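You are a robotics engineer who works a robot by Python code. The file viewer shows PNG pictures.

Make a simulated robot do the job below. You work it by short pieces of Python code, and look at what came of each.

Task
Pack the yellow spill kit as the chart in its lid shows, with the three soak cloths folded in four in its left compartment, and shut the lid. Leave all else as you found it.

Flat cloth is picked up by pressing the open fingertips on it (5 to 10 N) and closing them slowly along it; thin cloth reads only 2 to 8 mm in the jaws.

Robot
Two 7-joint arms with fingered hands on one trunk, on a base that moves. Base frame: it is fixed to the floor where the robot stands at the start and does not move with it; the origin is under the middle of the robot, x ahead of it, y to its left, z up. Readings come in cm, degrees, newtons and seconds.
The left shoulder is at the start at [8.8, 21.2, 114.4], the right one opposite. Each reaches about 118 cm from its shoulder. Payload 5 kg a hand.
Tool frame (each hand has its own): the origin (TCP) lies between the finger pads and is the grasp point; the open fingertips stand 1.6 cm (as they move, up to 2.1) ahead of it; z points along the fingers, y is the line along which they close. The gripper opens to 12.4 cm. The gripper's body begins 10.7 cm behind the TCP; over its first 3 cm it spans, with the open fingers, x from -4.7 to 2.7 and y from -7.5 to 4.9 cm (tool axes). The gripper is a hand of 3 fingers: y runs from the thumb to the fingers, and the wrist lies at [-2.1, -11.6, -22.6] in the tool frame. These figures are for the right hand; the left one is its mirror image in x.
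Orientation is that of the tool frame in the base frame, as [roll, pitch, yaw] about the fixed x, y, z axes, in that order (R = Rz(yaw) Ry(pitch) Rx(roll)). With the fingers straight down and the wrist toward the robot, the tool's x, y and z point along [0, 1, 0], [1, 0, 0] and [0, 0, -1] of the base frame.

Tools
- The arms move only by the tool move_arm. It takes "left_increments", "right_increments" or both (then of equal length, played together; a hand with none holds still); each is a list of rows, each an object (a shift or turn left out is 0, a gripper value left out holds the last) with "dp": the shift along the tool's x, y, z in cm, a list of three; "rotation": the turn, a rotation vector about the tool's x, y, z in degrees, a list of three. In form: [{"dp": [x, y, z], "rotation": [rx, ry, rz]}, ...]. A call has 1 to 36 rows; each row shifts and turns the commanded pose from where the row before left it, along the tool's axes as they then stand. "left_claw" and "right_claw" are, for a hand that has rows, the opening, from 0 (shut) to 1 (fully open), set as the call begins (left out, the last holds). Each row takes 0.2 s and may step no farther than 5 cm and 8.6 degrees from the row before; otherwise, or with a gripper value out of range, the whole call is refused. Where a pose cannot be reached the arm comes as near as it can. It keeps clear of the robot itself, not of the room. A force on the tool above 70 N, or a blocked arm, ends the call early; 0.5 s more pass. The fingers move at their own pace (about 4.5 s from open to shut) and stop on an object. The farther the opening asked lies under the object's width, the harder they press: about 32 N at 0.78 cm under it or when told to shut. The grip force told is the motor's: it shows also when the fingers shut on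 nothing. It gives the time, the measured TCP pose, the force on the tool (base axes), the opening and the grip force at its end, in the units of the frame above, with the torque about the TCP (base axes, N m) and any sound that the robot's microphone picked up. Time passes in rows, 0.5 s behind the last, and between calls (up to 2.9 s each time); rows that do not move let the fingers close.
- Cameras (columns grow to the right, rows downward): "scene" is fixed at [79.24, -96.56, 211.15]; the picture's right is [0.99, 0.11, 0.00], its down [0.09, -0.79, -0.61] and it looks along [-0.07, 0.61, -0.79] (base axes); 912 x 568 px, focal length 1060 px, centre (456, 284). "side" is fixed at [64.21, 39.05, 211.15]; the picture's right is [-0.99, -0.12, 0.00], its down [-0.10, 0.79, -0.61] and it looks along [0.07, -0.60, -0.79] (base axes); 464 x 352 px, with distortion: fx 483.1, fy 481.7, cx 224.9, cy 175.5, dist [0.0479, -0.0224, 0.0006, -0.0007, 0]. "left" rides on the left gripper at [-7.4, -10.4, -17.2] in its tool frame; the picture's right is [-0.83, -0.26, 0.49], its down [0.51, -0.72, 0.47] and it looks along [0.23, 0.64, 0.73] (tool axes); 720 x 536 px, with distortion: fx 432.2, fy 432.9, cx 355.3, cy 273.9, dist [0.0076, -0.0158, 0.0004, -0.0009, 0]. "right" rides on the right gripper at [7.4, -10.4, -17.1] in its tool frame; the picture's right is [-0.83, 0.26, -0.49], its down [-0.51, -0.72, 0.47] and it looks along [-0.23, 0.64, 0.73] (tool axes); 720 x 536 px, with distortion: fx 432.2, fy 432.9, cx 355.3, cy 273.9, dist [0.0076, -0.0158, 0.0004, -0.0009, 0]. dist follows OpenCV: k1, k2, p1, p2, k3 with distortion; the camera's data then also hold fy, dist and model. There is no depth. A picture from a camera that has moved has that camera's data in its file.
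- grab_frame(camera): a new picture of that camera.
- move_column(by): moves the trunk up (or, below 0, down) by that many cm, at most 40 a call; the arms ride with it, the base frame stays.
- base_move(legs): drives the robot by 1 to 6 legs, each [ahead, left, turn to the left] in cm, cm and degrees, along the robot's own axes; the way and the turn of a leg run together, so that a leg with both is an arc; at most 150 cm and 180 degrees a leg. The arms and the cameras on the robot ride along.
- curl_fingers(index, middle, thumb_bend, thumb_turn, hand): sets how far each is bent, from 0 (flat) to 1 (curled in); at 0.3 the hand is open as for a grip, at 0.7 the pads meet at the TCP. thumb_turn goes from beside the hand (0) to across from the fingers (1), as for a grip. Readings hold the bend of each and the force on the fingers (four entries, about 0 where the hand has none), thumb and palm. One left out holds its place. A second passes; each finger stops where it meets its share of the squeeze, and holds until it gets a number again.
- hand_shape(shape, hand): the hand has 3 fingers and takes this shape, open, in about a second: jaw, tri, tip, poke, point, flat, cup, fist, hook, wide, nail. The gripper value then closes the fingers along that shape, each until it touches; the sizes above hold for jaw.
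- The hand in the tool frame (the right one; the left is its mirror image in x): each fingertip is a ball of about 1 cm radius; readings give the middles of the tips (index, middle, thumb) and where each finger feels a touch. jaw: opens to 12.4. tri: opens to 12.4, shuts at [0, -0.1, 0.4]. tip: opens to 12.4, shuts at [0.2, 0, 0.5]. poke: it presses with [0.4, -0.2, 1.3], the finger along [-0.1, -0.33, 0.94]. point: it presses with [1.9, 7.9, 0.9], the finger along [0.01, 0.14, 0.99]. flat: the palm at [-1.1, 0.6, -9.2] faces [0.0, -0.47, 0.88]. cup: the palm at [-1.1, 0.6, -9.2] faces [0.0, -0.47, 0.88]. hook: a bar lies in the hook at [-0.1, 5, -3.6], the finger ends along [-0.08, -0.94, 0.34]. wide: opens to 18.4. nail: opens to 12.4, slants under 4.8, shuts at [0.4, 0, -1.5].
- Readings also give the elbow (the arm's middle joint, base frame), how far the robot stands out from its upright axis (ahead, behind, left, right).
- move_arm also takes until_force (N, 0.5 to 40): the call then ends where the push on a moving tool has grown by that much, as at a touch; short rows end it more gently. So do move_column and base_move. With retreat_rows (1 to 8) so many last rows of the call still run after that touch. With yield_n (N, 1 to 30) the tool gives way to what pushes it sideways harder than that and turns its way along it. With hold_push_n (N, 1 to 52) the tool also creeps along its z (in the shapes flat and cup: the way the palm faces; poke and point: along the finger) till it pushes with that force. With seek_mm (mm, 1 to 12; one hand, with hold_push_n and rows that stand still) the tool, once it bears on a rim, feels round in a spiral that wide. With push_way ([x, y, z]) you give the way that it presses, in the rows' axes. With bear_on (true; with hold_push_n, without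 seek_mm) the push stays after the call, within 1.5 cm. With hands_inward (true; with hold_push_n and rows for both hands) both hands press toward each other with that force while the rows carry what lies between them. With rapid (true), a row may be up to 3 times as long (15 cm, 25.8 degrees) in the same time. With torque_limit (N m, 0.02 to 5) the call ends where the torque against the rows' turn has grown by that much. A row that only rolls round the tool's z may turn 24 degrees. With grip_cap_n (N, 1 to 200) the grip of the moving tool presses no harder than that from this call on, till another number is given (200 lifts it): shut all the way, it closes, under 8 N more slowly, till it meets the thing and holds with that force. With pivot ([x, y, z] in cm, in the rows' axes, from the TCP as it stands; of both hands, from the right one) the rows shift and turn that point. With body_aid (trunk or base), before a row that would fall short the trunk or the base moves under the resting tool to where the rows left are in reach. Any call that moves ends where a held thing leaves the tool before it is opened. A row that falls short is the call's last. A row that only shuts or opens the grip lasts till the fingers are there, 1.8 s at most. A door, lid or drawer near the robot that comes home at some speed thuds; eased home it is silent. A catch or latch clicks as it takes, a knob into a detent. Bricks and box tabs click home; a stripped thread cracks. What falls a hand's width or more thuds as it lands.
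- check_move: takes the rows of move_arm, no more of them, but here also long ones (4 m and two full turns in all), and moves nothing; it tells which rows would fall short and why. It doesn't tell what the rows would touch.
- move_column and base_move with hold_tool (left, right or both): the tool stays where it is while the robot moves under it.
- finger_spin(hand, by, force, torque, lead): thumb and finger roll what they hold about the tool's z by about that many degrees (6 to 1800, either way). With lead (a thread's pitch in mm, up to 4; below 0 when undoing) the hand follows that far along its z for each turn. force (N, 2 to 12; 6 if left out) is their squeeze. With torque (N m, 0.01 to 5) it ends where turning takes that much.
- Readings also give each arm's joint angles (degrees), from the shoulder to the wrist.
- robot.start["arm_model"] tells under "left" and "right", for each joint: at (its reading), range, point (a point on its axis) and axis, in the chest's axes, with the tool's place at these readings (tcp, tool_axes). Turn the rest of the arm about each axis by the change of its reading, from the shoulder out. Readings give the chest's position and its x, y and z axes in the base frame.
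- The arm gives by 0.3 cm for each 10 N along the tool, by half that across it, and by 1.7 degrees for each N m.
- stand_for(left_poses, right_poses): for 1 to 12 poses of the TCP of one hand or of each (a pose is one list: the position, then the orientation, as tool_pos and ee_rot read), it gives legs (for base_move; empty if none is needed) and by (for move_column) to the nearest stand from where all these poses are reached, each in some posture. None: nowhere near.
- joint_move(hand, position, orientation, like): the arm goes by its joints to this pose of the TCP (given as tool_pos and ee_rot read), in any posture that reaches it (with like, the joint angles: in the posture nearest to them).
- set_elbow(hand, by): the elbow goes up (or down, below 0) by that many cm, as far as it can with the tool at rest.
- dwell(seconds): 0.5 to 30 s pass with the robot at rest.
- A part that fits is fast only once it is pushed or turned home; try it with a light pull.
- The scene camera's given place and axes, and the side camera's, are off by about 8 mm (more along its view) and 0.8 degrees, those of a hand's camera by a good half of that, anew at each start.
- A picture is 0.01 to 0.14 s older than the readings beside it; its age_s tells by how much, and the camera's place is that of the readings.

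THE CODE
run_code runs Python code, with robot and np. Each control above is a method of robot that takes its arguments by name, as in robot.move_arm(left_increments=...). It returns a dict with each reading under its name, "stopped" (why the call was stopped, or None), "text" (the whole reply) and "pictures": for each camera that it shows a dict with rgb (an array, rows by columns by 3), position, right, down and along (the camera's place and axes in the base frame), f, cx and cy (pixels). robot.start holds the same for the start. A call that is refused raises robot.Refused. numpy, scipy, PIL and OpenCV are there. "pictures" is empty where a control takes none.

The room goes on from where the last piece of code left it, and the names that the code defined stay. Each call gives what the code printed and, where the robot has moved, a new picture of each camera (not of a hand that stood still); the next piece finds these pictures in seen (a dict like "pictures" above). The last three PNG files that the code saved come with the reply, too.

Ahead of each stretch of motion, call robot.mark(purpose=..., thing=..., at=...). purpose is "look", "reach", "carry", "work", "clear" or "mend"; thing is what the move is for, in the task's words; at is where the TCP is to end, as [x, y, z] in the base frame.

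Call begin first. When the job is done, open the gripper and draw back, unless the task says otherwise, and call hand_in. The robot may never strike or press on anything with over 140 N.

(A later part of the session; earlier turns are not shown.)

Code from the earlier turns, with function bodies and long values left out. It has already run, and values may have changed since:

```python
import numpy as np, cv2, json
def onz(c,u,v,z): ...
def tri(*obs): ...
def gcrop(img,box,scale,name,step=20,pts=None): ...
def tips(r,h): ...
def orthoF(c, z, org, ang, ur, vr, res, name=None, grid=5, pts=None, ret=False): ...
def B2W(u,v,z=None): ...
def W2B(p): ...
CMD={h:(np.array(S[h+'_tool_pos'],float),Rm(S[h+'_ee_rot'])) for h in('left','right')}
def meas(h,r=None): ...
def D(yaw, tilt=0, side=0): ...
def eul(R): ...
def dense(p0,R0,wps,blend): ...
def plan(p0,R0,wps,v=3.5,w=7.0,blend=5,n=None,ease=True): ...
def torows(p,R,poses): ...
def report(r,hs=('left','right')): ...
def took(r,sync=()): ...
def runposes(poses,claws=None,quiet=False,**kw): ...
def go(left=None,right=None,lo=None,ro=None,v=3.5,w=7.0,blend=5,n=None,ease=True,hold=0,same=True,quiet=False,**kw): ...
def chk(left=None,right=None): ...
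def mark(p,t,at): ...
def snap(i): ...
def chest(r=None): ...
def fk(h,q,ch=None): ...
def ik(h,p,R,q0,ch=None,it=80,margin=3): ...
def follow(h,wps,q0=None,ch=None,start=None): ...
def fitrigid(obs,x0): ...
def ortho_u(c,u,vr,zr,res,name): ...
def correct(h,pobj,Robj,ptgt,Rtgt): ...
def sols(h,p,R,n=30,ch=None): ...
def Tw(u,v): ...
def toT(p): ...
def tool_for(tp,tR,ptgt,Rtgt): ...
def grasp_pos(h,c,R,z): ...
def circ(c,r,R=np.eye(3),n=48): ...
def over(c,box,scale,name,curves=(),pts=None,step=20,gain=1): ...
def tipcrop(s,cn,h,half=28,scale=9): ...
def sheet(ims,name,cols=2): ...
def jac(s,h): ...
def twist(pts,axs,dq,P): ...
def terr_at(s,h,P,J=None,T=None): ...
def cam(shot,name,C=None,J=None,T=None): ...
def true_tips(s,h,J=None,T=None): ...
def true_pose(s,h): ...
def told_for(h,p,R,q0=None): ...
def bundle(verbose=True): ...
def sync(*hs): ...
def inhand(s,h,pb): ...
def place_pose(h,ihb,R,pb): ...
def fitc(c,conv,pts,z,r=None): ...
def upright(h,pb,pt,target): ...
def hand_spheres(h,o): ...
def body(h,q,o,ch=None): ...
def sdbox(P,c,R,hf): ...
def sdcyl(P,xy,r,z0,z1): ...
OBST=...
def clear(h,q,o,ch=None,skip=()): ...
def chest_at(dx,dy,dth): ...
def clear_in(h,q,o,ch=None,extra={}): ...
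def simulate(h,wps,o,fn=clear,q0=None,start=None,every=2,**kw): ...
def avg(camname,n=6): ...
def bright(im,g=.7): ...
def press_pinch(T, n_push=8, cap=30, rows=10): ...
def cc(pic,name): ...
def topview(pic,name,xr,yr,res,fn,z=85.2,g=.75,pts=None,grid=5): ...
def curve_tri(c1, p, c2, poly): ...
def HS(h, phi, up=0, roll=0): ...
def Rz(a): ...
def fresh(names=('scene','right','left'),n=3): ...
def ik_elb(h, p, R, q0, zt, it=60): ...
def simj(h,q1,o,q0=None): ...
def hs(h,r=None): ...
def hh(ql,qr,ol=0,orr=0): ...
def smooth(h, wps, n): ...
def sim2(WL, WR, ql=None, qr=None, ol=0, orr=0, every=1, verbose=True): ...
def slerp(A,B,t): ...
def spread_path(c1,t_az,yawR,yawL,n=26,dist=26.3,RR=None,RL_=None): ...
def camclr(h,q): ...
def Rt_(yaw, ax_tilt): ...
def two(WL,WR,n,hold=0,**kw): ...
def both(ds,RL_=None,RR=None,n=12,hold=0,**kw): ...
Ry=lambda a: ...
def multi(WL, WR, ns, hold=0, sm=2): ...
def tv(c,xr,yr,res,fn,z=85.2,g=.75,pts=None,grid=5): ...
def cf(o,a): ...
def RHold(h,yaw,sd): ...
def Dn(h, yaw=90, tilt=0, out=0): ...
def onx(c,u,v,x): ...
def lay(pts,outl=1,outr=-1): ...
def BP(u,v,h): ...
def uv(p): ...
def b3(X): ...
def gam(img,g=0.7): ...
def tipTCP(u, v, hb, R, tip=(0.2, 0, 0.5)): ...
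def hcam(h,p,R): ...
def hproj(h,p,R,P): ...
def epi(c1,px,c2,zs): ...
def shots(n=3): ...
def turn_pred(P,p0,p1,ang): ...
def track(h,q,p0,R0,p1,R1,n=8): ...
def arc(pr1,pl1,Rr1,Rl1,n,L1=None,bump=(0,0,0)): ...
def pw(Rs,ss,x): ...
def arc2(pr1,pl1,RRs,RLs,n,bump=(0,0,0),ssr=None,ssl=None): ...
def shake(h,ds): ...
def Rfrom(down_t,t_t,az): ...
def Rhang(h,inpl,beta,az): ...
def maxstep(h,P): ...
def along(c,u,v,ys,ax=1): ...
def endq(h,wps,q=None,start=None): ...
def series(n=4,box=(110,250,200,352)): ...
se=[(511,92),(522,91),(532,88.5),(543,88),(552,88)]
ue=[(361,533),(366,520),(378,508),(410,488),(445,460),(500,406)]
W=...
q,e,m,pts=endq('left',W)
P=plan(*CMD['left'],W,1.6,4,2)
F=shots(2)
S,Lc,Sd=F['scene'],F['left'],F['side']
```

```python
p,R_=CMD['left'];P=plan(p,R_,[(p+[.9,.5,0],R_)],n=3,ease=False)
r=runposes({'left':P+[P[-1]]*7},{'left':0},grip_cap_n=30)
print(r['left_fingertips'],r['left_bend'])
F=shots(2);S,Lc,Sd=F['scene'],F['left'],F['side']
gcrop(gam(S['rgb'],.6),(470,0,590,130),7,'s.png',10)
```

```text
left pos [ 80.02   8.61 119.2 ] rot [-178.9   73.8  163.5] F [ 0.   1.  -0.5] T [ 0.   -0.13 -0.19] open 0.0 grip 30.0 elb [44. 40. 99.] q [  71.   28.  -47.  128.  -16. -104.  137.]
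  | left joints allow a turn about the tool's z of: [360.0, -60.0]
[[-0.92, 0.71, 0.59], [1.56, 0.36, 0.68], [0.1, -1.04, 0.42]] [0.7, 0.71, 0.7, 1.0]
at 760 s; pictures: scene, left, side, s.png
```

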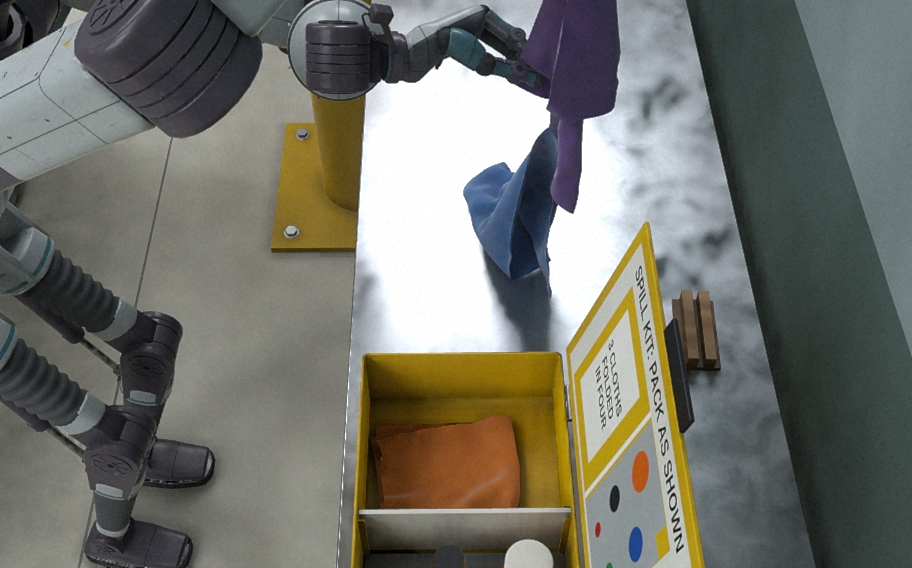

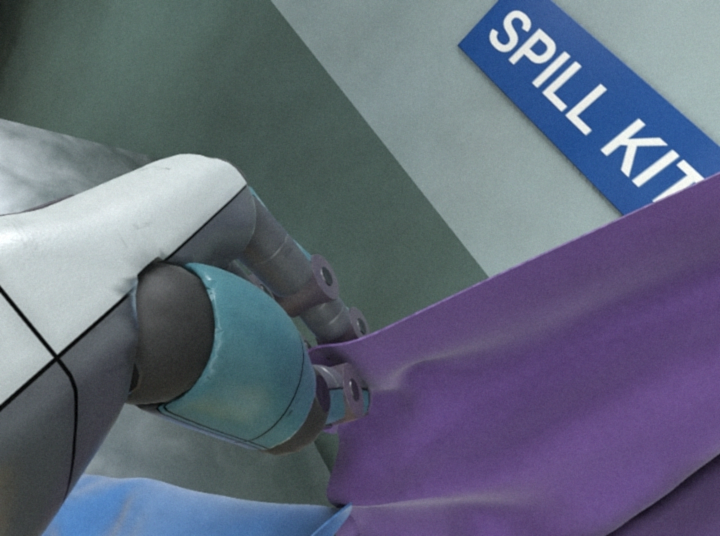

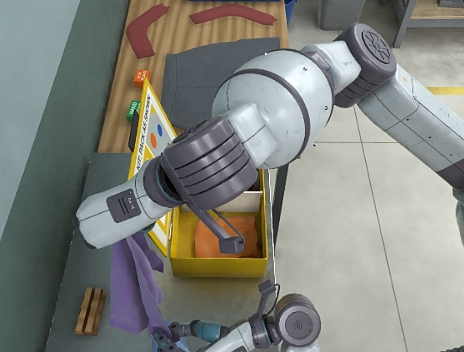

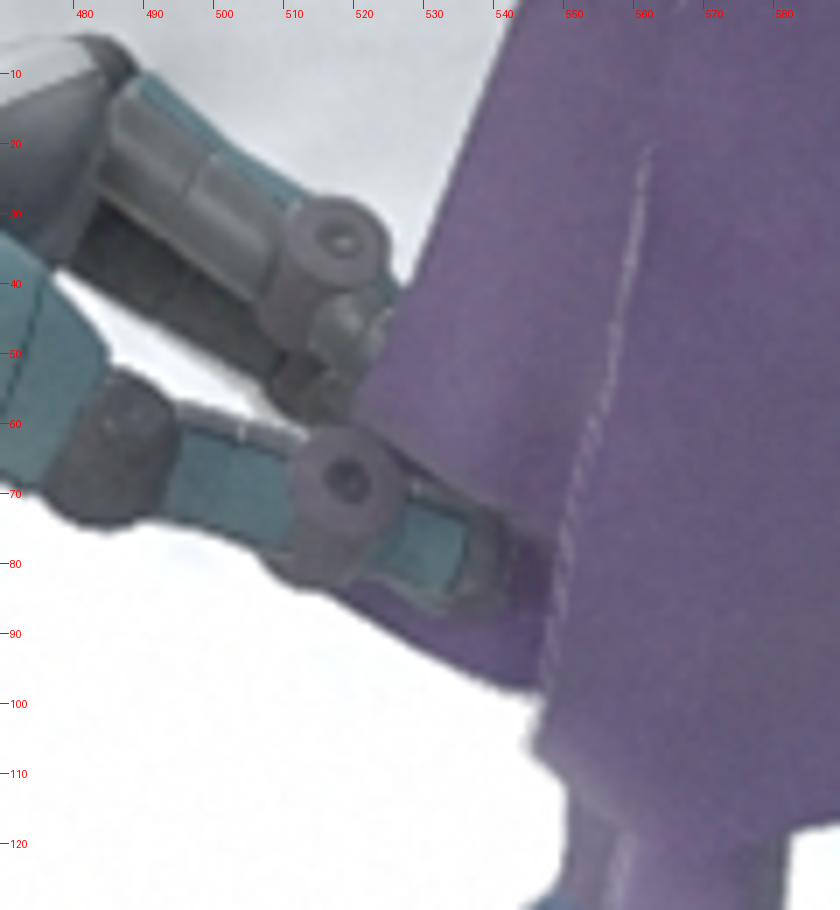

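```python
print(np.linalg.norm(CMD['left'][0]-CMD['right'][0]))
A,B=spread_path([70,42,145],90,90,90,n=36,dist=30.6,RR=Dn('right',90,32,-1),RL_=Dn('left',90,32,1))
ql,qr=sim2(A,B,every=5);print(maxstep('left',A),maxstep('right',B),camclr('left',ql),camclr('right',qr))
print(OBST.keys())
```

```text
30.897249068485042
0 L [ 80.   9. 119.] [  71.   29.  -47.  128.  -17. -104.  136.] [44. 40. 99.] R [ 85.   2. 149.] [149.  14. -89.  74.  77. -88.  18.] [ 50. -31. 154.] hh 23.8
5 L [ 79.  12. 120.] [  71.   35.  -44.  131.  -11. -102.  132.] [ 43.  44. 101.] R [ 84.   3. 149.] [150.  14. -88.  76.  76. -88.  22.] [ 50. -32. 154.] hh 23.2
10 L [ 78.  20. 123.] [ 72.  48. -38. 135.   2. -95. 123.] [ 38.  53. 106.] R [ 82.   6. 150.] [150.  14. -87.  80.  75. -88.  32.] [ 49. -32. 155.] hh 21.5
15 L [ 76.  31. 128.] [ 71.  69. -29. 134.  23. -78. 109.] [ 27.  63. 116.] R [ 79.  10. 149.] [151.  14. -86.  86.  71. -87.  46.] [ 49. -31. 155.] hh 17.8
20 L [ 73.  42. 134.] [ 73.  88. -25. 126.  47. -57.  83.] [ 15.  67. 127.] R [ 76.  15. 148.] [151.  11. -86.  91.  66. -89.  64.] [ 49. -29. 155.] hh 14.1
25 L [ 72.  51. 140.] [ 75.  93. -20. 115.  69. -53.  47.] [ 12.  67. 130.] R [ 73.  21. 147.] [151.   7. -86.  94.  62. -91.  79.] [ 49. -25. 156.] hh 12.0
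30 L [ 70.  55. 143.] [ 78.  89. -15. 107.  77. -61.  24.] [ 15.  67. 129.] R [ 71.  25. 145.] [151.   2. -86.  95.  59. -93.  88.] [ 50. -22. 156.] hh 11.5
35 L [ 70.  57. 145.] [ 82.  85. -14. 103.  78. -67.  16.] [ 17.  67. 127.] R [ 70.  27. 145.] [151.   0. -86.  95.  58. -94.  92.] [ 49. -20. 155.] hh 11.4
{'ikL': (-0.0, 0), 'ikR': (-0.0, 0)}
(np.float64(2.65), np.float64(4.09)) (np.float64(1.4), np.float64(2.24)) 7.0 10.3
dict_keys(['lid', 'handle', 'box', 'wall', 'table', 'stand', 'post'])
at 760 s; pictures: none, as the robot has not moved
```

```python
A,B=spread_path([69,43,144],90,90,90,n=32,dist=30.6,RR=Dn('right',90,30,-1),RL_=Dn('left',90,30,1))
mark('work','purple soak cloth',A[-1][0])
r=runposes({'left':A+[A[-1]]*4,'right':B+[B[-1]]*4})
```

```text
left pos [ 69.31  58.48 143.92] rot [150.4  -0.6  90.3] F [ 0.7 -1.  -1.4] T [-0.13 -0.05 -0.11] open 0.0 grip 29.8 elb [ 17.  67. 127.] q [ 77.  85.  -9. 102.  80. -69.  14.]
right pos [ 69.28  27.79 143.83] rot [149.8  -0.7  90.3] F [-1.3  1.8 -0.5] T [ 0.03 -0.16 -0.02] open 0.0 grip 30.3 elb [ 49. -19. 155.] q [151.  -1. -86.  94.  59. -95.  93.]
  | left joints allow a turn about the tool's z of: [130.0, -70.0] | right joints allow a turn about the tool's z of: [80.0, -200.0]
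  off target left [ 0.31  0.18 -0.08]
  off target right [ 0.28  0.09 -0.17]
at 767 s; pictures: scene, right, left, side
```

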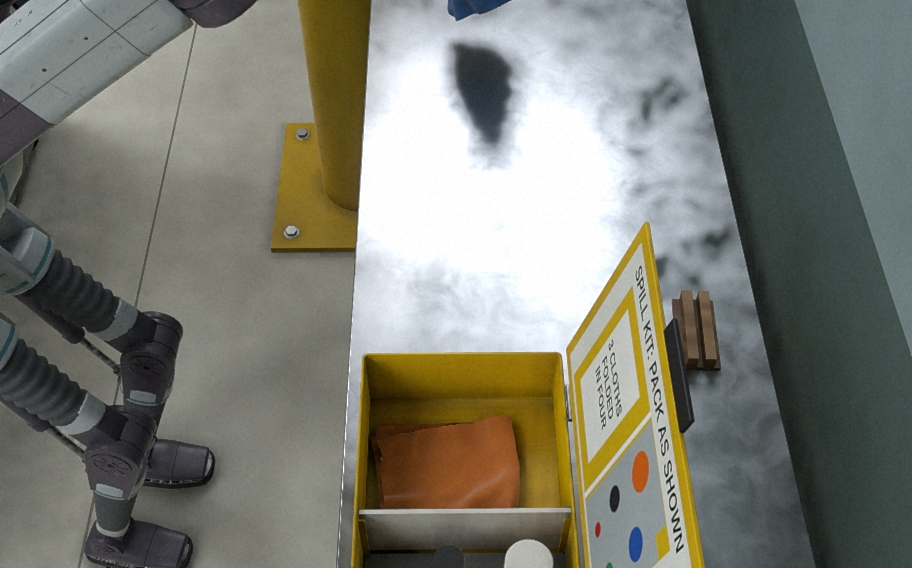

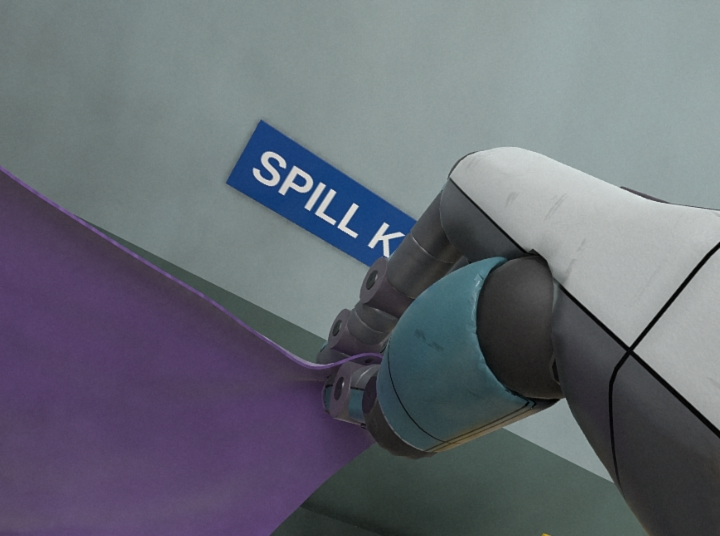

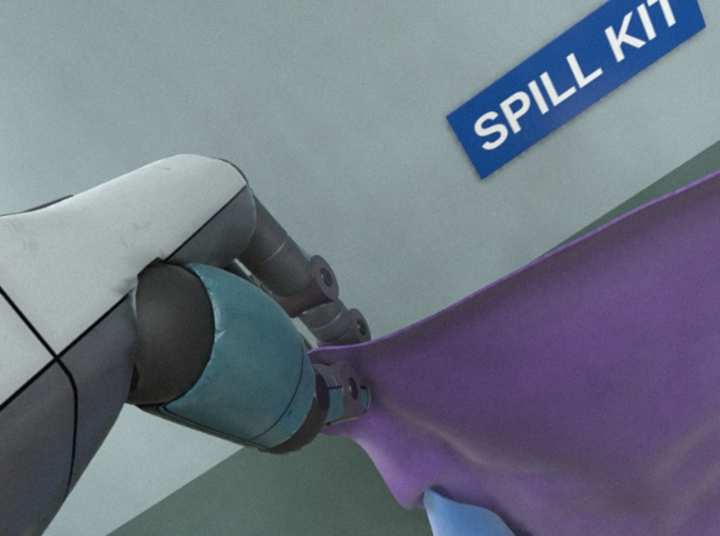

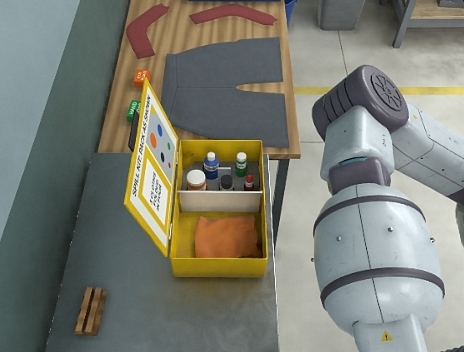

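```python
F=shots(2);S,Lc,Rc=F['scene'],F['left'],F['right'];H=CMD['left'][0]
gcrop(gam(Lc['rgb'],.55),(280,300,600,536),3,'l.png',20)
for px in((428,490),(408,507),(380,470),(330,434)): print(px);along(Lc,*px,[68,69.5,71,72.5],ax=0)
print('tail',[onz(S,455,20,z) for z in(86,88,90)], 'shadow',onz(S,483,80,85))
H=CMD['right'][0];print('right edge');along(Rc,272,535,[68,69.5,71,72.5],ax=0)
```

```text
(428, 490)
    [ 68.   58.1 136.6] dist 7.4
    [ 69.5  58.8 135. ] dist 9.0
    [ 71.   59.5 133.4] dist 10.9
    [ 72.5  60.2 131.8] dist 12.9
(408, 507)
    [ 68.   59.6 136.2] dist 8.0
    [ 69.5  60.4 134.5] dist 9.7
    [ 71.   61.3 132.8] dist 11.7
    [ 72.5  62.1 131.2] dist 13.8
(380, 470)
    [ 68.   59.4 139.1] dist 5.1
    [ 69.5  60.2 137.7] dist 6.6
    [ 71.   61.  136.3] dist 8.4
    [ 72.5  61.9 134.9] dist 10.4
(330, 434)
    [ 68.   60.1 142.3] dist 2.7
    [ 69.5  61.  141.2] dist 3.9
    [ 71.   61.9 140.1] dist 5.6
    [ 72.5  62.8 139. ] dist 7.6
tail [array([64.75, 59.82, 86.  ]), array([64.99, 57.32, 88.  ]), array([65.22, 54.81, 90.  ])] shadow [71.1  45.15 85.  ]
right edge
    [ 68.   26.6 133.6] dist 10.5
    [ 69.5  25.8 131.7] dist 12.5
    [ 71.   25.1 129.8] dist 14.6
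    [ 72.5  24.3 127.9] dist 16.8
at 771 s; pictures: l.png
```

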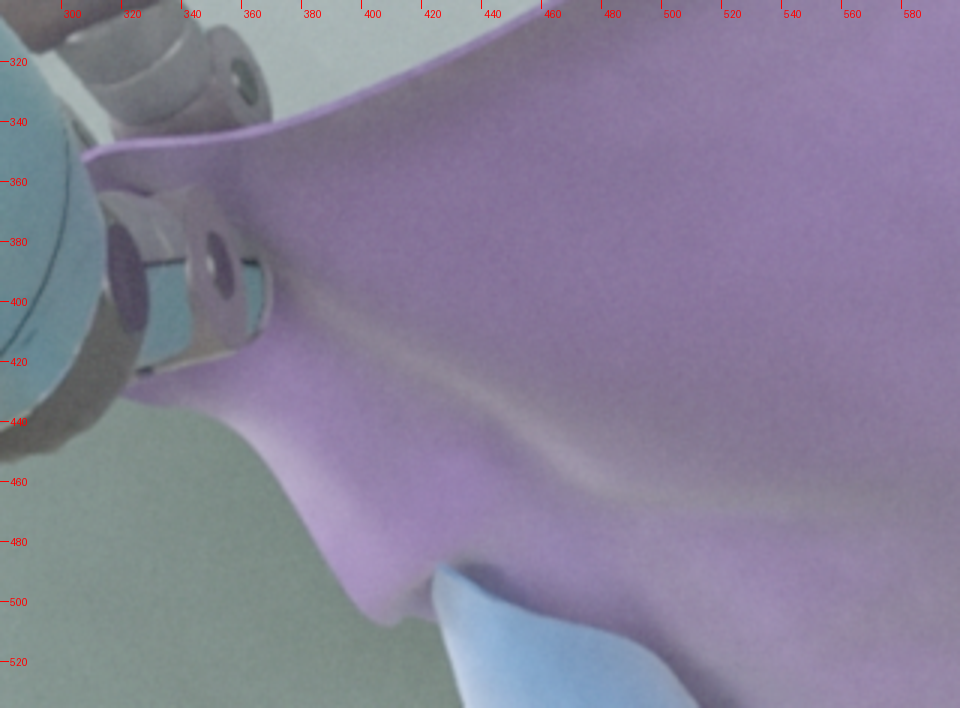

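```python
print('front edge',onz(S,371,0,85),onz(S,352,340,85))
yl,yr=23.7,-7.0
def pair(x,yc,z,t,span=30.7): return (np.array([x,yc+span/2,z]),Dn('left',90,t,1)),(np.array([x,yc-span/2,z]),Dn('right',90,t,-1))
WP=[pair(70,50,143.5,30),pair(69,49.5,137,28),pair(67,33,127,22),pair(64,(yl+yr)/2,116.5,12)]
A,B=multi([w[0] for w in WP],[w[1] for w in WP],[5,4,9,12],hold=3)
ql,qr=sim2(A,B,every=5);print(maxstep('left',A),maxstep('right',B),len(A))
print(robot.check_move(left_increments=torows(*CMD['left'],A),right_increments=torows(*CMD['right'],B))['text'][:300])
```

```text
front edge [48.3 65.4 85. ] [ 56.66 -11.98  85.  ]
0 L [ 69.  59. 144.] [ 76.  87.  -8. 103.  80. -67.  14.] [ 16.  67. 128.] R [ 69.  28. 144.] [151.  -1. -86.  94.  59. -95.  93.] [ 50. -19. 155.] hh 11.4
5 L [ 70.  65. 143.] [ 73.  89.  -9.  95.  86. -63.   5.] [ 14.  67. 129.] R [ 70.  34. 143.] [150.  -9. -87.  85.  58. -93.  92.] [ 49. -12. 154.] hh 11.5
10 L [ 69.  63. 136.] [ 72. 103. -27. 102.  94. -45.   9.] [  6.  66. 136.] R [ 69.  32. 136.] [146.  -6. -89.  93.  58. -94.  98.] [ 51. -14. 152.] hh 11.5
15 L [ 68.  54. 130.] [ 69. 105. -28. 115.  83. -44.  27.] [  6.  66. 137.] R [ 68.  23. 130.] [143.   4. -91. 107.  58. -95. 102.] [ 53. -23. 150.] hh 11.5
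20 L [ 66.  44. 125.] [ 65. 100. -23. 126.  71. -53.  42.] [  9.  67. 134.] R [ 66.  14. 125.] [140.  16. -93. 120.  58. -95. 104.] [ 54. -33. 147.] hh 11.5
25 L [ 65.  34. 121.] [ 67.  79. -18. 135.  60. -78.  48.] [ 21.  66. 121.] R [ 65.   3. 121.] [138.  29. -95. 130.  58. -92. 102.] [ 51. -43. 144.] hh 11.5
30 L [ 64.  24. 117.] [ 75.  62. -29. 140.  52. -96.  55.] [ 32.  61. 114.] R [ 64.  -6. 117.] [136.  43. -97. 137.  57. -87.  97.] [ 46. -53. 140.] hh 11.5
34 L [ 64.  24. 116.] [ 76.  62. -29. 140.  52. -97.  55.] [ 32.  60. 114.] R [ 64.  -7. 116.] [135.  44. -97. 137.  57. -87.  96.] [ 46. -54. 140.] hh 11.5
{'ikL': (-0.0, 0), 'ikR': (-0.0, 0)}
(np.float64(2.25), np.float64(0.83)) (np.float64(2.25), np.float64(0.83)) 35
every row is in reach
left fingertips at the last pose, as now bent (base frame): [[64.4, 22.9, 116.2], [64.4, 25.8, 116.2], [63.3, 24.1, 116.2]]
right fingertips at the last pose, as now bent (base frame): [[64.6, -6.1, 116.0], [64.1, -8.6, 116.0], [63.3, -7.0, 115.9]]
at 774 s; pictures: scene, side
```

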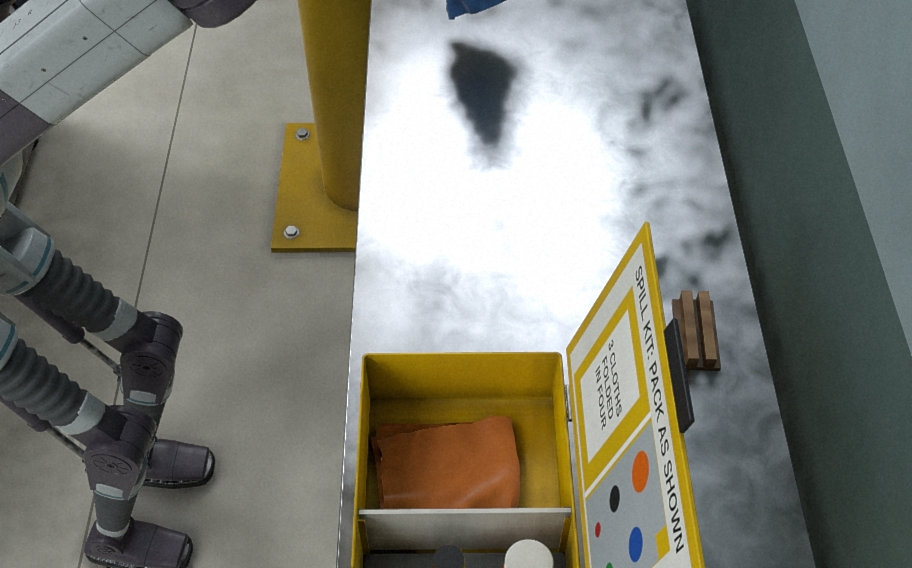

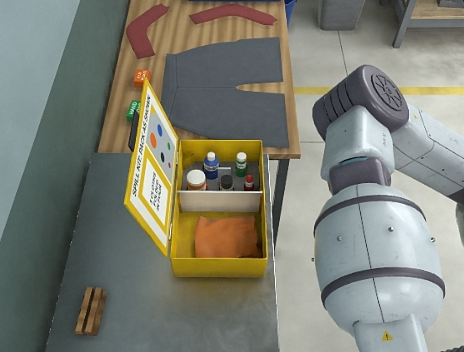

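```python
mark('work','purple soak cloth',A[-1][0])
r=runposes({'left':A,'right':B})
F=shots(2);F=shots(2)
gcrop(gam(F['scene']['rgb'],.7),(340,0,620,330),3,'s.png',20)
```

```text
left pos [ 63.87  23.85 116.56] rot [167.9  -0.8  90.2] F [ 0.7 -1.4 -1.1] T [-0.14  0.01 -0.1 ] open 0.0 grip 29.8 elb [ 32.  61. 115.] q [ 76.  62. -30. 140.  52. -96.  56.]
right pos [ 64.16  -6.92 116.39] rot [167.7  -1.1  90.1] F [-0.5  2.3 -0.2] T [ 0.07 -0.09 -0.01] open 0.0 grip 30.1 elb [ 46. -53. 140.] q [136.  43. -98. 137.  56. -86.  97.]
  | left joints allow a turn about the tool's z of: [240.0, -100.0] | right joints allow a turn about the tool's z of: [80.0, -260.0]
at 784 s; pictures: scene, right, left, side, s.png
```

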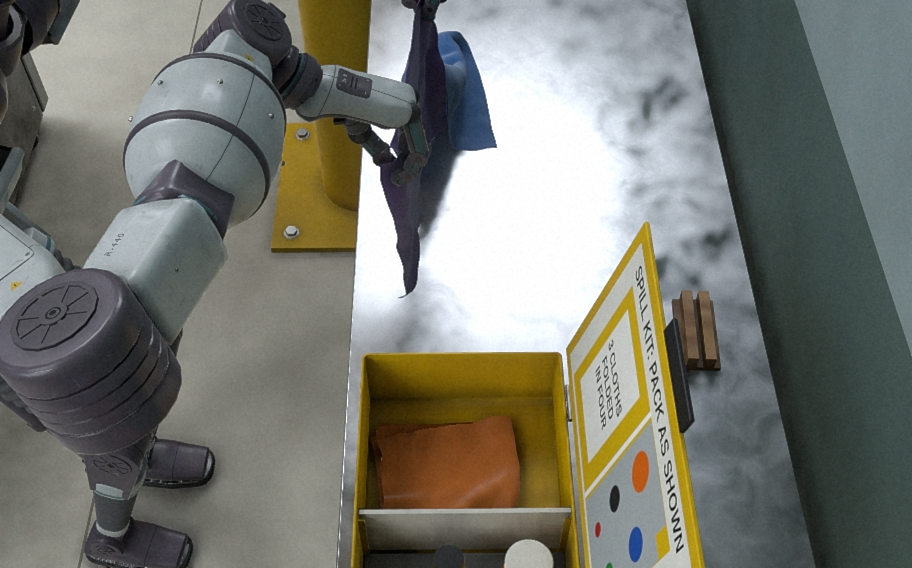

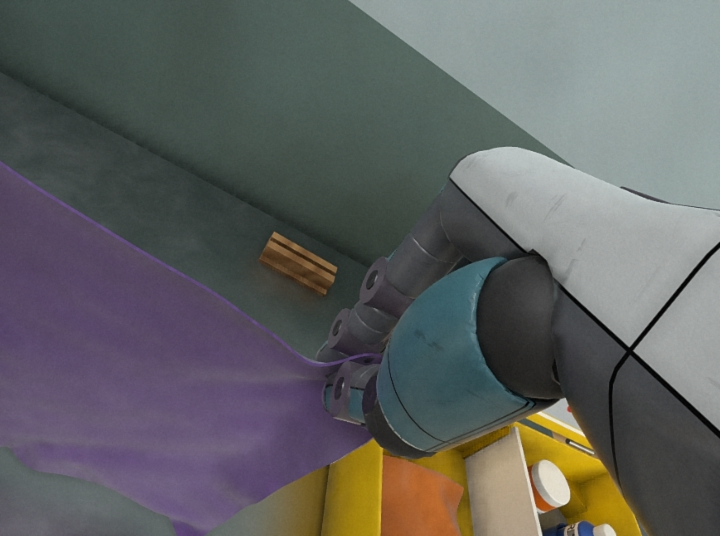

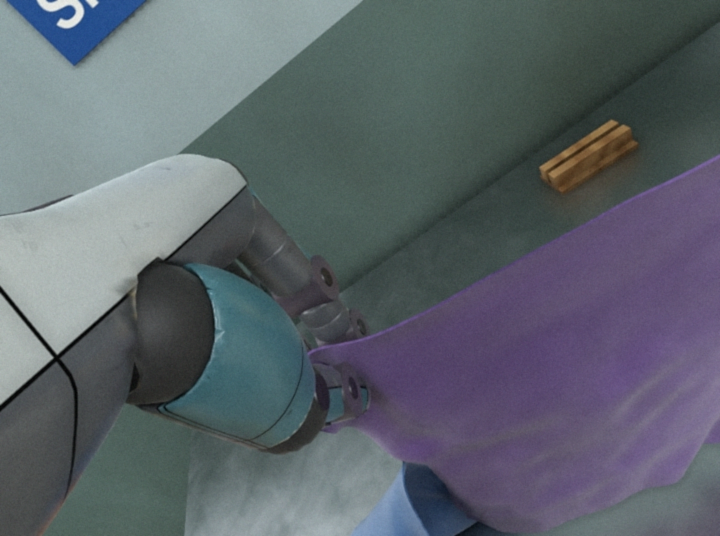

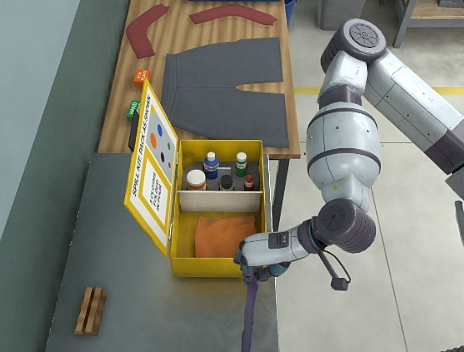

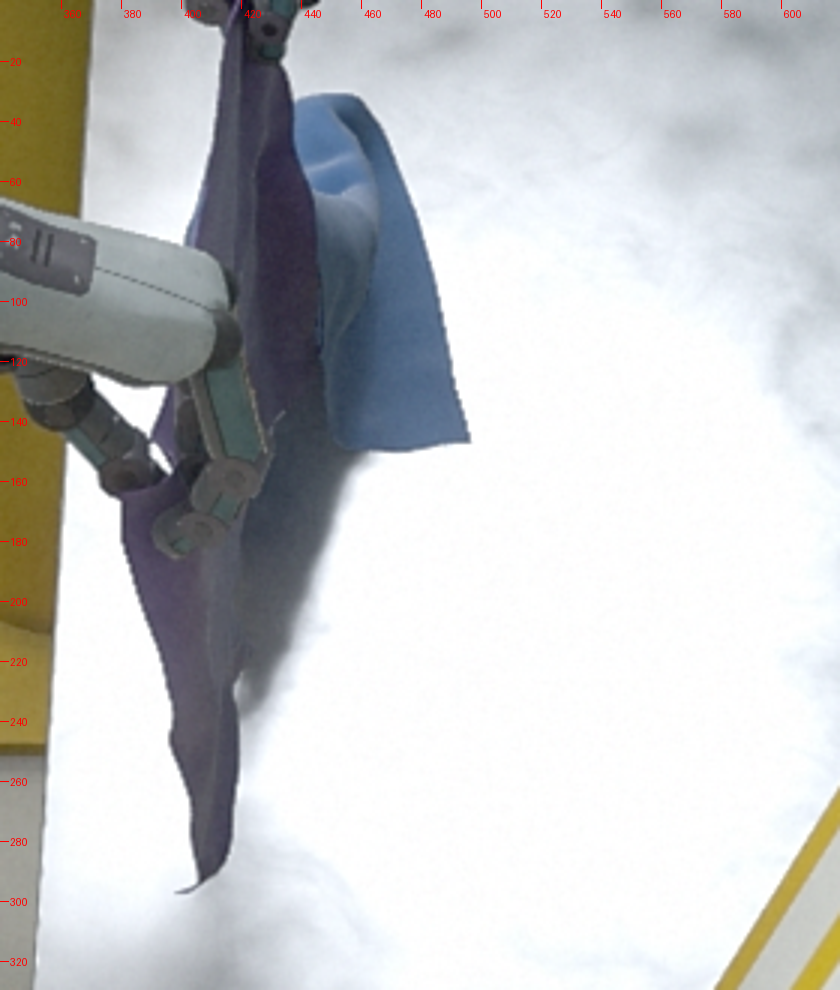

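```python
S,Lc,Rc,Sd=F['scene'],F['left'],F['right'],F['side']
for p in((496,147),(452,149),(450,31),(474,60)): print(p,onz(S,*p,85.3))
gcrop(gam(Rc['rgb'],.55),(0,380,400,536),2.5,'r.png',20)
gcrop(gam(Lc['rgb'],.55),(330,380,720,536),2.5,'l.png',20)
H=CMD['right'][0]
for px in((10,447),(40,470),(100,478),(170,520)): print(px);along(Rc,*px,[63,64,65,66],ax=0)
H=CMD['left'][0]
for px in((680,482),(700,450),(600,512),(540,534)): print(px);along(Lc,*px,[63,64,65,66],ax=0)
print('C1');along(S,398,297,[-8,-9,-10,-11])
```

```text
(496, 147) [74.56 28.59 85.3 ]
(452, 149) [67.33 27.42 85.3 ]
(450, 31) [64.06 57.48 85.3 ]
(474, 60) [69.1  49.93 85.3 ]
(10, 447)
    [63.   7.3 95.2] dist 25.7
    [64.   7.9 92.2] dist 28.5
    [65.   8.5 89.2] dist 31.4
    [66.   9.1 86.2] dist 34.4
(40, 470)
    [63.   5.1 93.4] dist 26.1
    [64.   5.5 90.3] dist 29.0
    [65.   5.9 87.2] dist 32.1
    [66.   6.3 84. ] dist 35.1
(100, 478)
    [63.   1.2 96.3] dist 21.8
    [64.   1.3 93.4] dist 24.5
    [65.   1.4 90.6] dist 27.3
    [66.   1.5 87.7] dist 30.1
(170, 520)
    [63.  -4.5 94.2] dist 22.5
    [64.  -4.9 91.1] dist 25.5
    [65.  -5.3 88. ] dist 28.6
    [66.  -5.7 84.9] dist 31.6
(680, 482)
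    [63.  11.2 88.3] dist 30.9
    [64.  10.8 84.9] dist 34.1
    [65.  10.4 81.5] dist 37.5
    [66.  10.  78.1] dist 40.8
(700, 450)
    [63.   9.3 92.8] dist 27.8
    [64.   8.7 89.7] dist 30.7
    [65.   8.2 86.7] dist 33.6
    [66.   7.6 83.6] dist 36.7
(600, 512)
    [63.  17.5 89.1] dist 28.1
    [64.  17.7 85.7] dist 31.3
    [65.  17.8 82.4] dist 34.6
    [66.  17.9 79. ] dist 38.0
(540, 534)
    [63.  22.5 89.7] dist 26.8
    [64.  23.1 86.4] dist 30.1
    [65.  23.6 83.1] dist 33.4
    [66.  24.1 79.8] dist 36.7
C1
    [63.1 -8.  90.9] dist 40.8
    [63.2 -9.  92.2] dist 40.7
    [ 63.4 -10.   93.6] dist 40.8
    [ 63.6 -11.   94.9] dist 40.9
at 784 s; pictures: r.png, l.png
```

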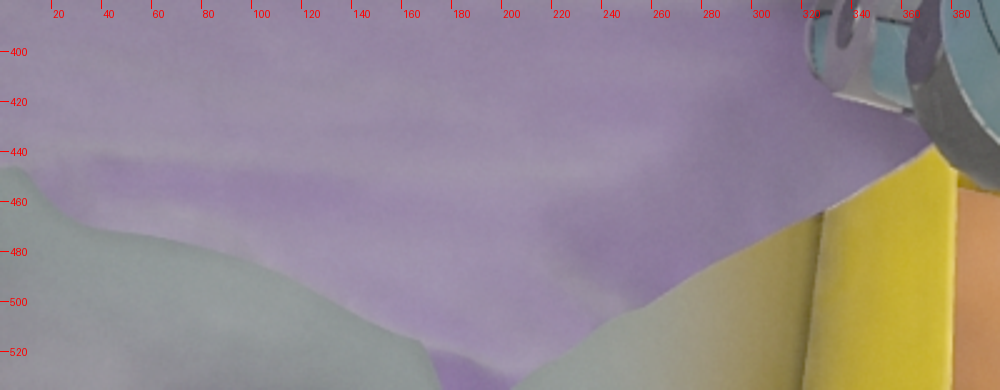

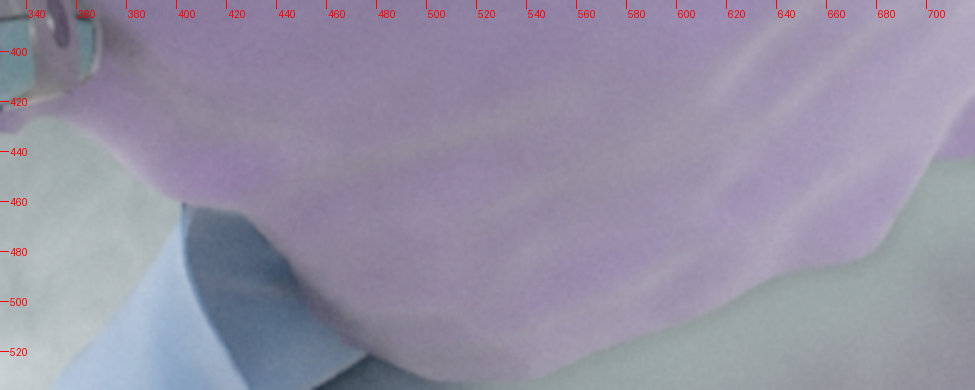

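```python
yl,yr=22.3,-8.4
WL,WR=lay([(64.5,112.6,10),(69.5,110.2,8),(77.5,105,5),(87.2,97,5)])
A,B=multi(WL,WR,[4,4,6,8],hold=2)
ql,qr=sim2(A,B,every=6);print(maxstep('left',A),maxstep('right',B),len(A))
```

```text
0 L [ 64.  24. 116.] [ 76.  62. -30. 140.  51. -96.  55.] [ 32.  60. 114.] R [ 64.  -7. 116.] [136.  44. -98. 137.  56. -86.  96.] [ 46. -54. 140.] hh 11.5
6 L [ 67.  22. 111.] [ 74.  58. -35. 136.  47. -95.  54.] [ 33.  59. 112.] R [ 67.  -8. 111.] [ 131.   45. -101.  133.   53.  -82.   94.] [ 46. -55. 137.] hh 11.5
12 L [ 75.  22. 107.] [ 74.  53. -39. 123.  43. -90.  49.] [ 36.  56. 109.] R [ 75.  -8. 107.] [ 127.   42. -103.  121.   52.  -74.   88.] [ 48. -53. 134.] hh 11.5
18 L [ 82.  22. 101.] [ 74.  48. -43. 111.  39. -83.  44.] [ 39.  53. 107.] R [ 82.  -8. 101.] [ 122.   38. -105.  109.   50.  -67.   83.] [ 50. -50. 131.] hh 11.5
24 L [87. 22. 97.] [ 74.  44. -45. 102.  36. -78.  41.] [ 41.  50. 106.] R [87. -8. 97.] [ 119.   35. -106.  100.   48.  -62.   81.] [ 52. -48. 129.] hh 11.5
25 L [87. 22. 97.] [ 74.  44. -45. 102.  36. -78.  41.] [ 41.  50. 106.] R [87. -8. 97.] [ 119.   35. -106.  100.   48.  -62.   81.] [ 52. -48. 129.] hh 11.5
{'Rlid': (6.5, 22), 'Rbox': (7.9, 21), 'ikL': (-0.0, 0), 'ikR': (-0.0, 0)}
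(np.float64(1.59), np.float64(0.5)) (np.float64(1.59), np.float64(0.5)) 26
at 784 s; pictures: none, as the robot has not moved
```

```python
mark('work','purple soak cloth',B[-1][0])
r=runposes({'left':A,'right':B})
F=shots(2)
gcrop(gam(F['scene']['rgb'],.7),(360,0,660,360),2.8,'s.png',20)
```

```text
left pos [86.99 22.27 97.05] rot [175.1  -0.7  89.9] F [ 0.7 -0.9 -0.8] T [-0.13  0.04 -0.07] open 0.0 grip 29.9 elb [ 40.  50. 105.] q [ 74.  44. -44. 102.  36. -78.  40.]
right pos [87.32 -8.48 96.99] rot [174.7  -0.8  89.9] F [-0.4  1.5  0.1] T [ 0.04 -0.06 -0.01] open 0.0 grip 29.5 elb [ 52. -48. 129.] q [ 119.   35. -106.  100.   48.  -62.   81.]
  | left joints allow a turn about the tool's z of: [200.0, -60.0] | right joints allow a turn about the tool's z of: [120.0, -210.0]
at 791 s; pictures: scene, right, left, side, s.png
```

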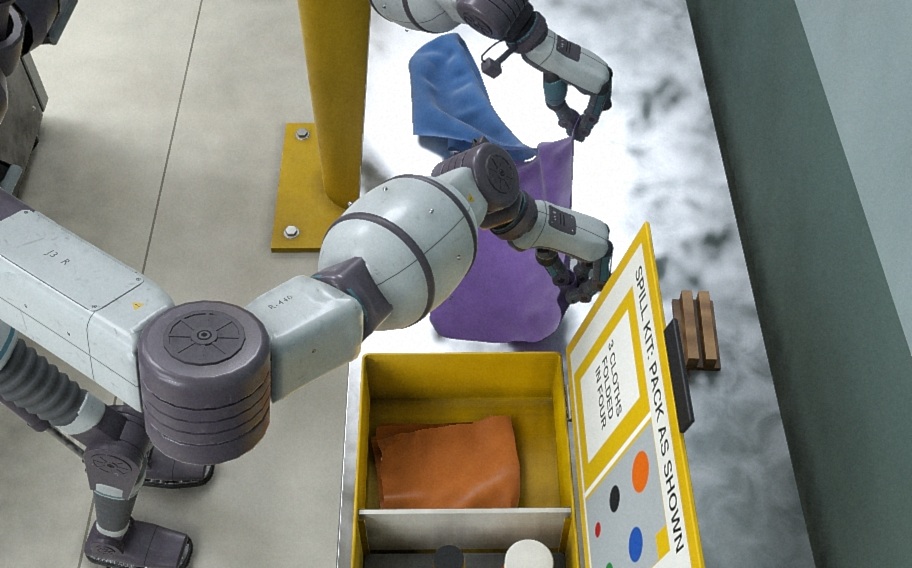

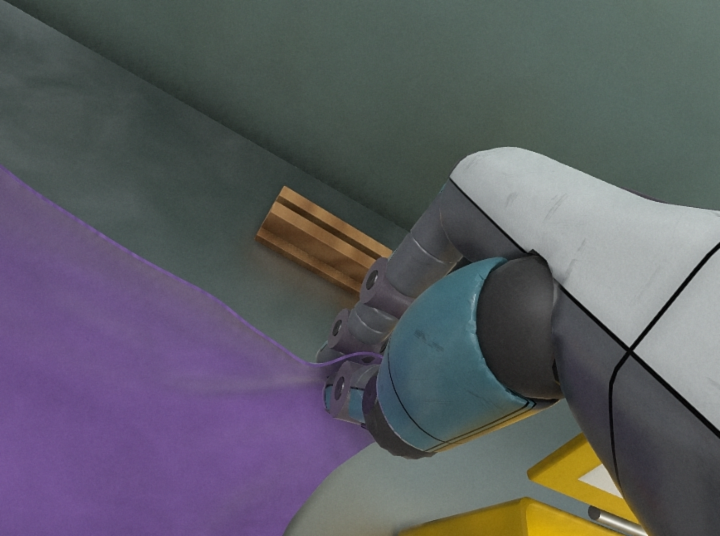

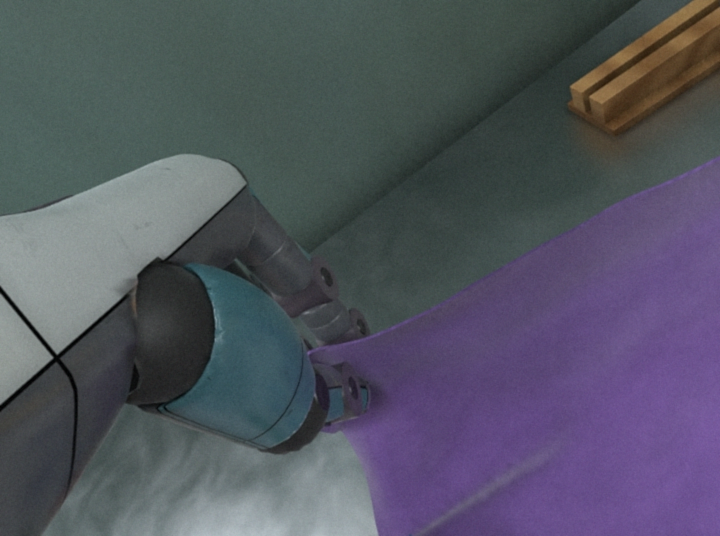

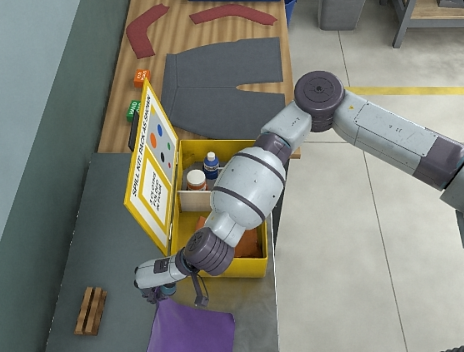

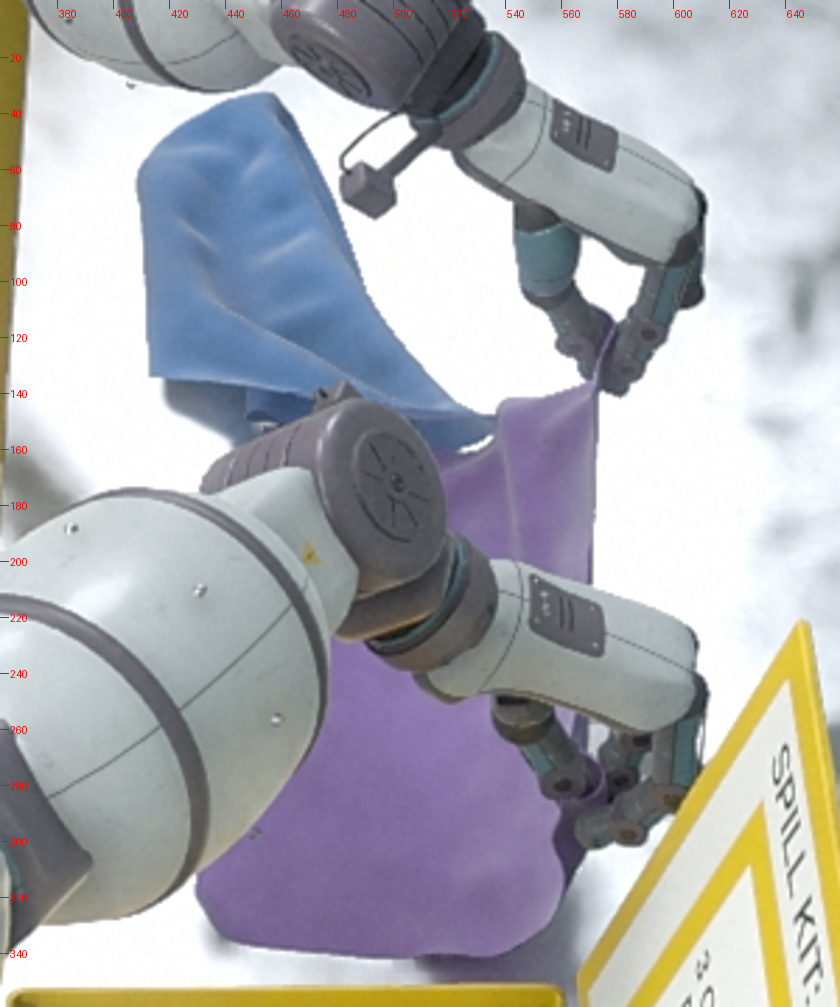

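```python
S,Lc,Rc,Sd=F['scene'],F['left'],F['right'],F['side']
for p in((430,312),(431,322),(442,335),(500,341),(525,162)): print(p,onz(S,*p,85.3))
for p in((235,320),(233,350),(231,314)): print('side',p,onz(Sd,*p,85.3))
gcrop(gam(Sd['rgb'],.6),(140,280,260,352),8,'d.png',10)
gcrop(gam(S['rgb'],.6),(410,290,480,350),10,'s.png',10)
```

```text
(430, 312) [67.33 -6.16 85.3 ]
(431, 322) [67.67 -7.94 85.3 ]
(442, 335) [ 69.5  -10.08  85.3 ]
(500, 341) [ 77.9  -10.32  85.3 ]
(525, 162) [79.54 25.6  85.3 ]
side (235, 320) [67.25 -8.48 85.3 ]
side (233, 350) [66.95 -0.68 85.3 ]
side (231, 314) [68.48 -9.99 85.3 ]
at 791 s; pictures: d.png, s.png
```

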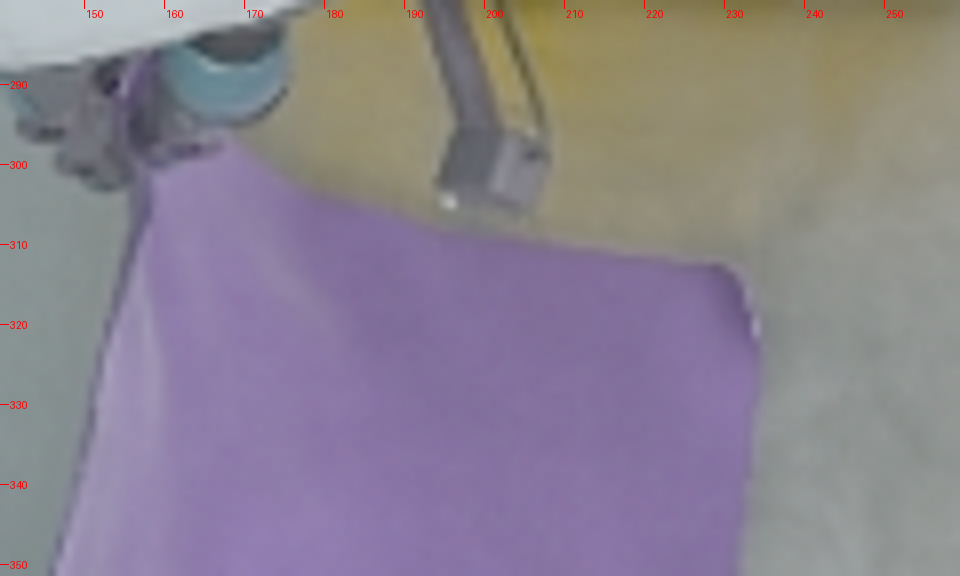

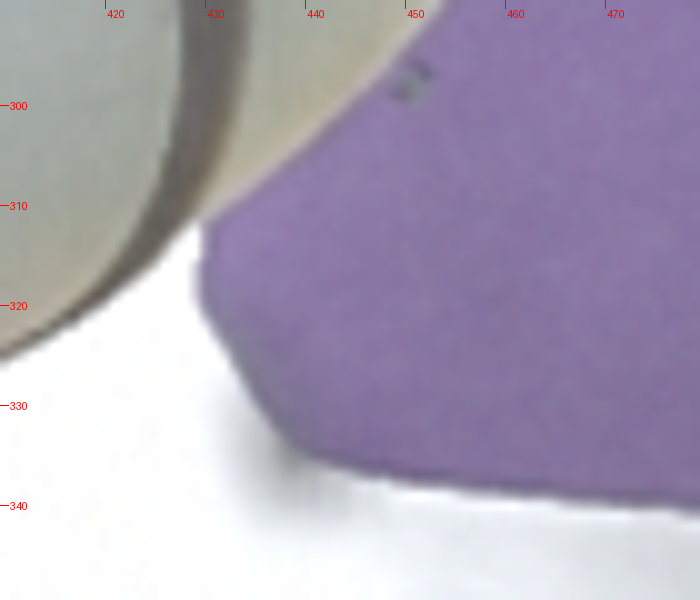

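```python
xe=67.1;yl,yr=22.4,-8.2
WL,WR=lay([(xe+17,96.3,12),(xe+12,95.8,28),(xe+7,92.6,42),(xe+4.4,90.0,46),(xe+2.8,88.15,47)])
A,B=multi(WL,WR,[3,5,5,4,3],hold=2)
ql,qr=sim2(A,B,every=7);print(maxstep('left',A),maxstep('right',B),len(A))
mark('work','purple soak cloth',B[-1][0])
r=runposes({'left':A,'right':B})
F=shots(2)
gcrop(gam(F['scene']['rgb'],.7),(360,0,660,360),2.8,'s.png',20)
```

```text
0 L [87. 22. 97.] [ 74.  44. -44. 103.  36. -77.  41.] [ 40.  51. 105.] R [87. -8. 97.] [ 119.   35. -106.  101.   47.  -62.   82.] [ 52. -48. 129.] hh 11.5
7 L [80. 22. 96.] [ 58.  53. -41. 121.  13. -65.  56.] [ 30.  56. 103.] R [80. -8. 96.] [ 113.   40. -109.  119.   14.  -73.  102.] [ 50. -52. 125.] hh 11.4
14 L [73. 22. 92.] [ 36.  55. -37. 128. -24. -54.  75.] [20. 57. 99.] R [73. -8. 92.] [ 104.   40. -117.  126.  -18.  -89.  112.] [ 49. -51. 118.] hh 11.4
21 L [70. 22. 88.] [ 27.  54. -36. 128. -39. -51.  84.] [15. 57. 97.] R [70. -8. 88.] [  98.   38. -121.  125.  -28.  -94.  115.] [ 48. -51. 114.] hh 11.4
23 L [70. 22. 88.] [ 27.  54. -36. 128. -39. -51.  84.] [15. 57. 97.] R [70. -8. 88.] [  98.   38. -121.  125.  -28.  -94.  115.] [ 48. -51. 114.] hh 11.4
{'Ltable': (1.2, 21), 'Rlid': (6.5, 0), 'Rbox': (7.8, 16), 'Rtable': (1.2, 21), 'ikL': (-0.0, 0), 'ikR': (-0.0, 0)}
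(np.float64(1.19), np.float64(3.2)) (np.float64(1.19), np.float64(3.2)) 24
left pos [69.69 22.4  88.23] rot [133.5  -0.5  90.4] F [ 0.6  0.  -1.1] T [-0.07 -0.1  -0.17] open 0.0 grip 29.6 elb [15. 57. 98.] q [ 27.  54. -36. 128. -38. -51.  84.]
right pos [70.1  -8.23 88.09] rot [133.2  -0.7  90.6] F [-2.1  0.8 -0.5] T [ 0.02 -0.15 -0.03] open 0.0 grip 29.4 elb [ 48. -50. 115.] q [  99.   38. -121.  125.  -28.  -94.  115.]
  | left joints allow a turn about the tool's z of: [300.0, -160.0] | right joints allow a turn about the tool's z of: [150.0, -120.0]
at 797 s; pictures: scene, right, left, side, s.png
```

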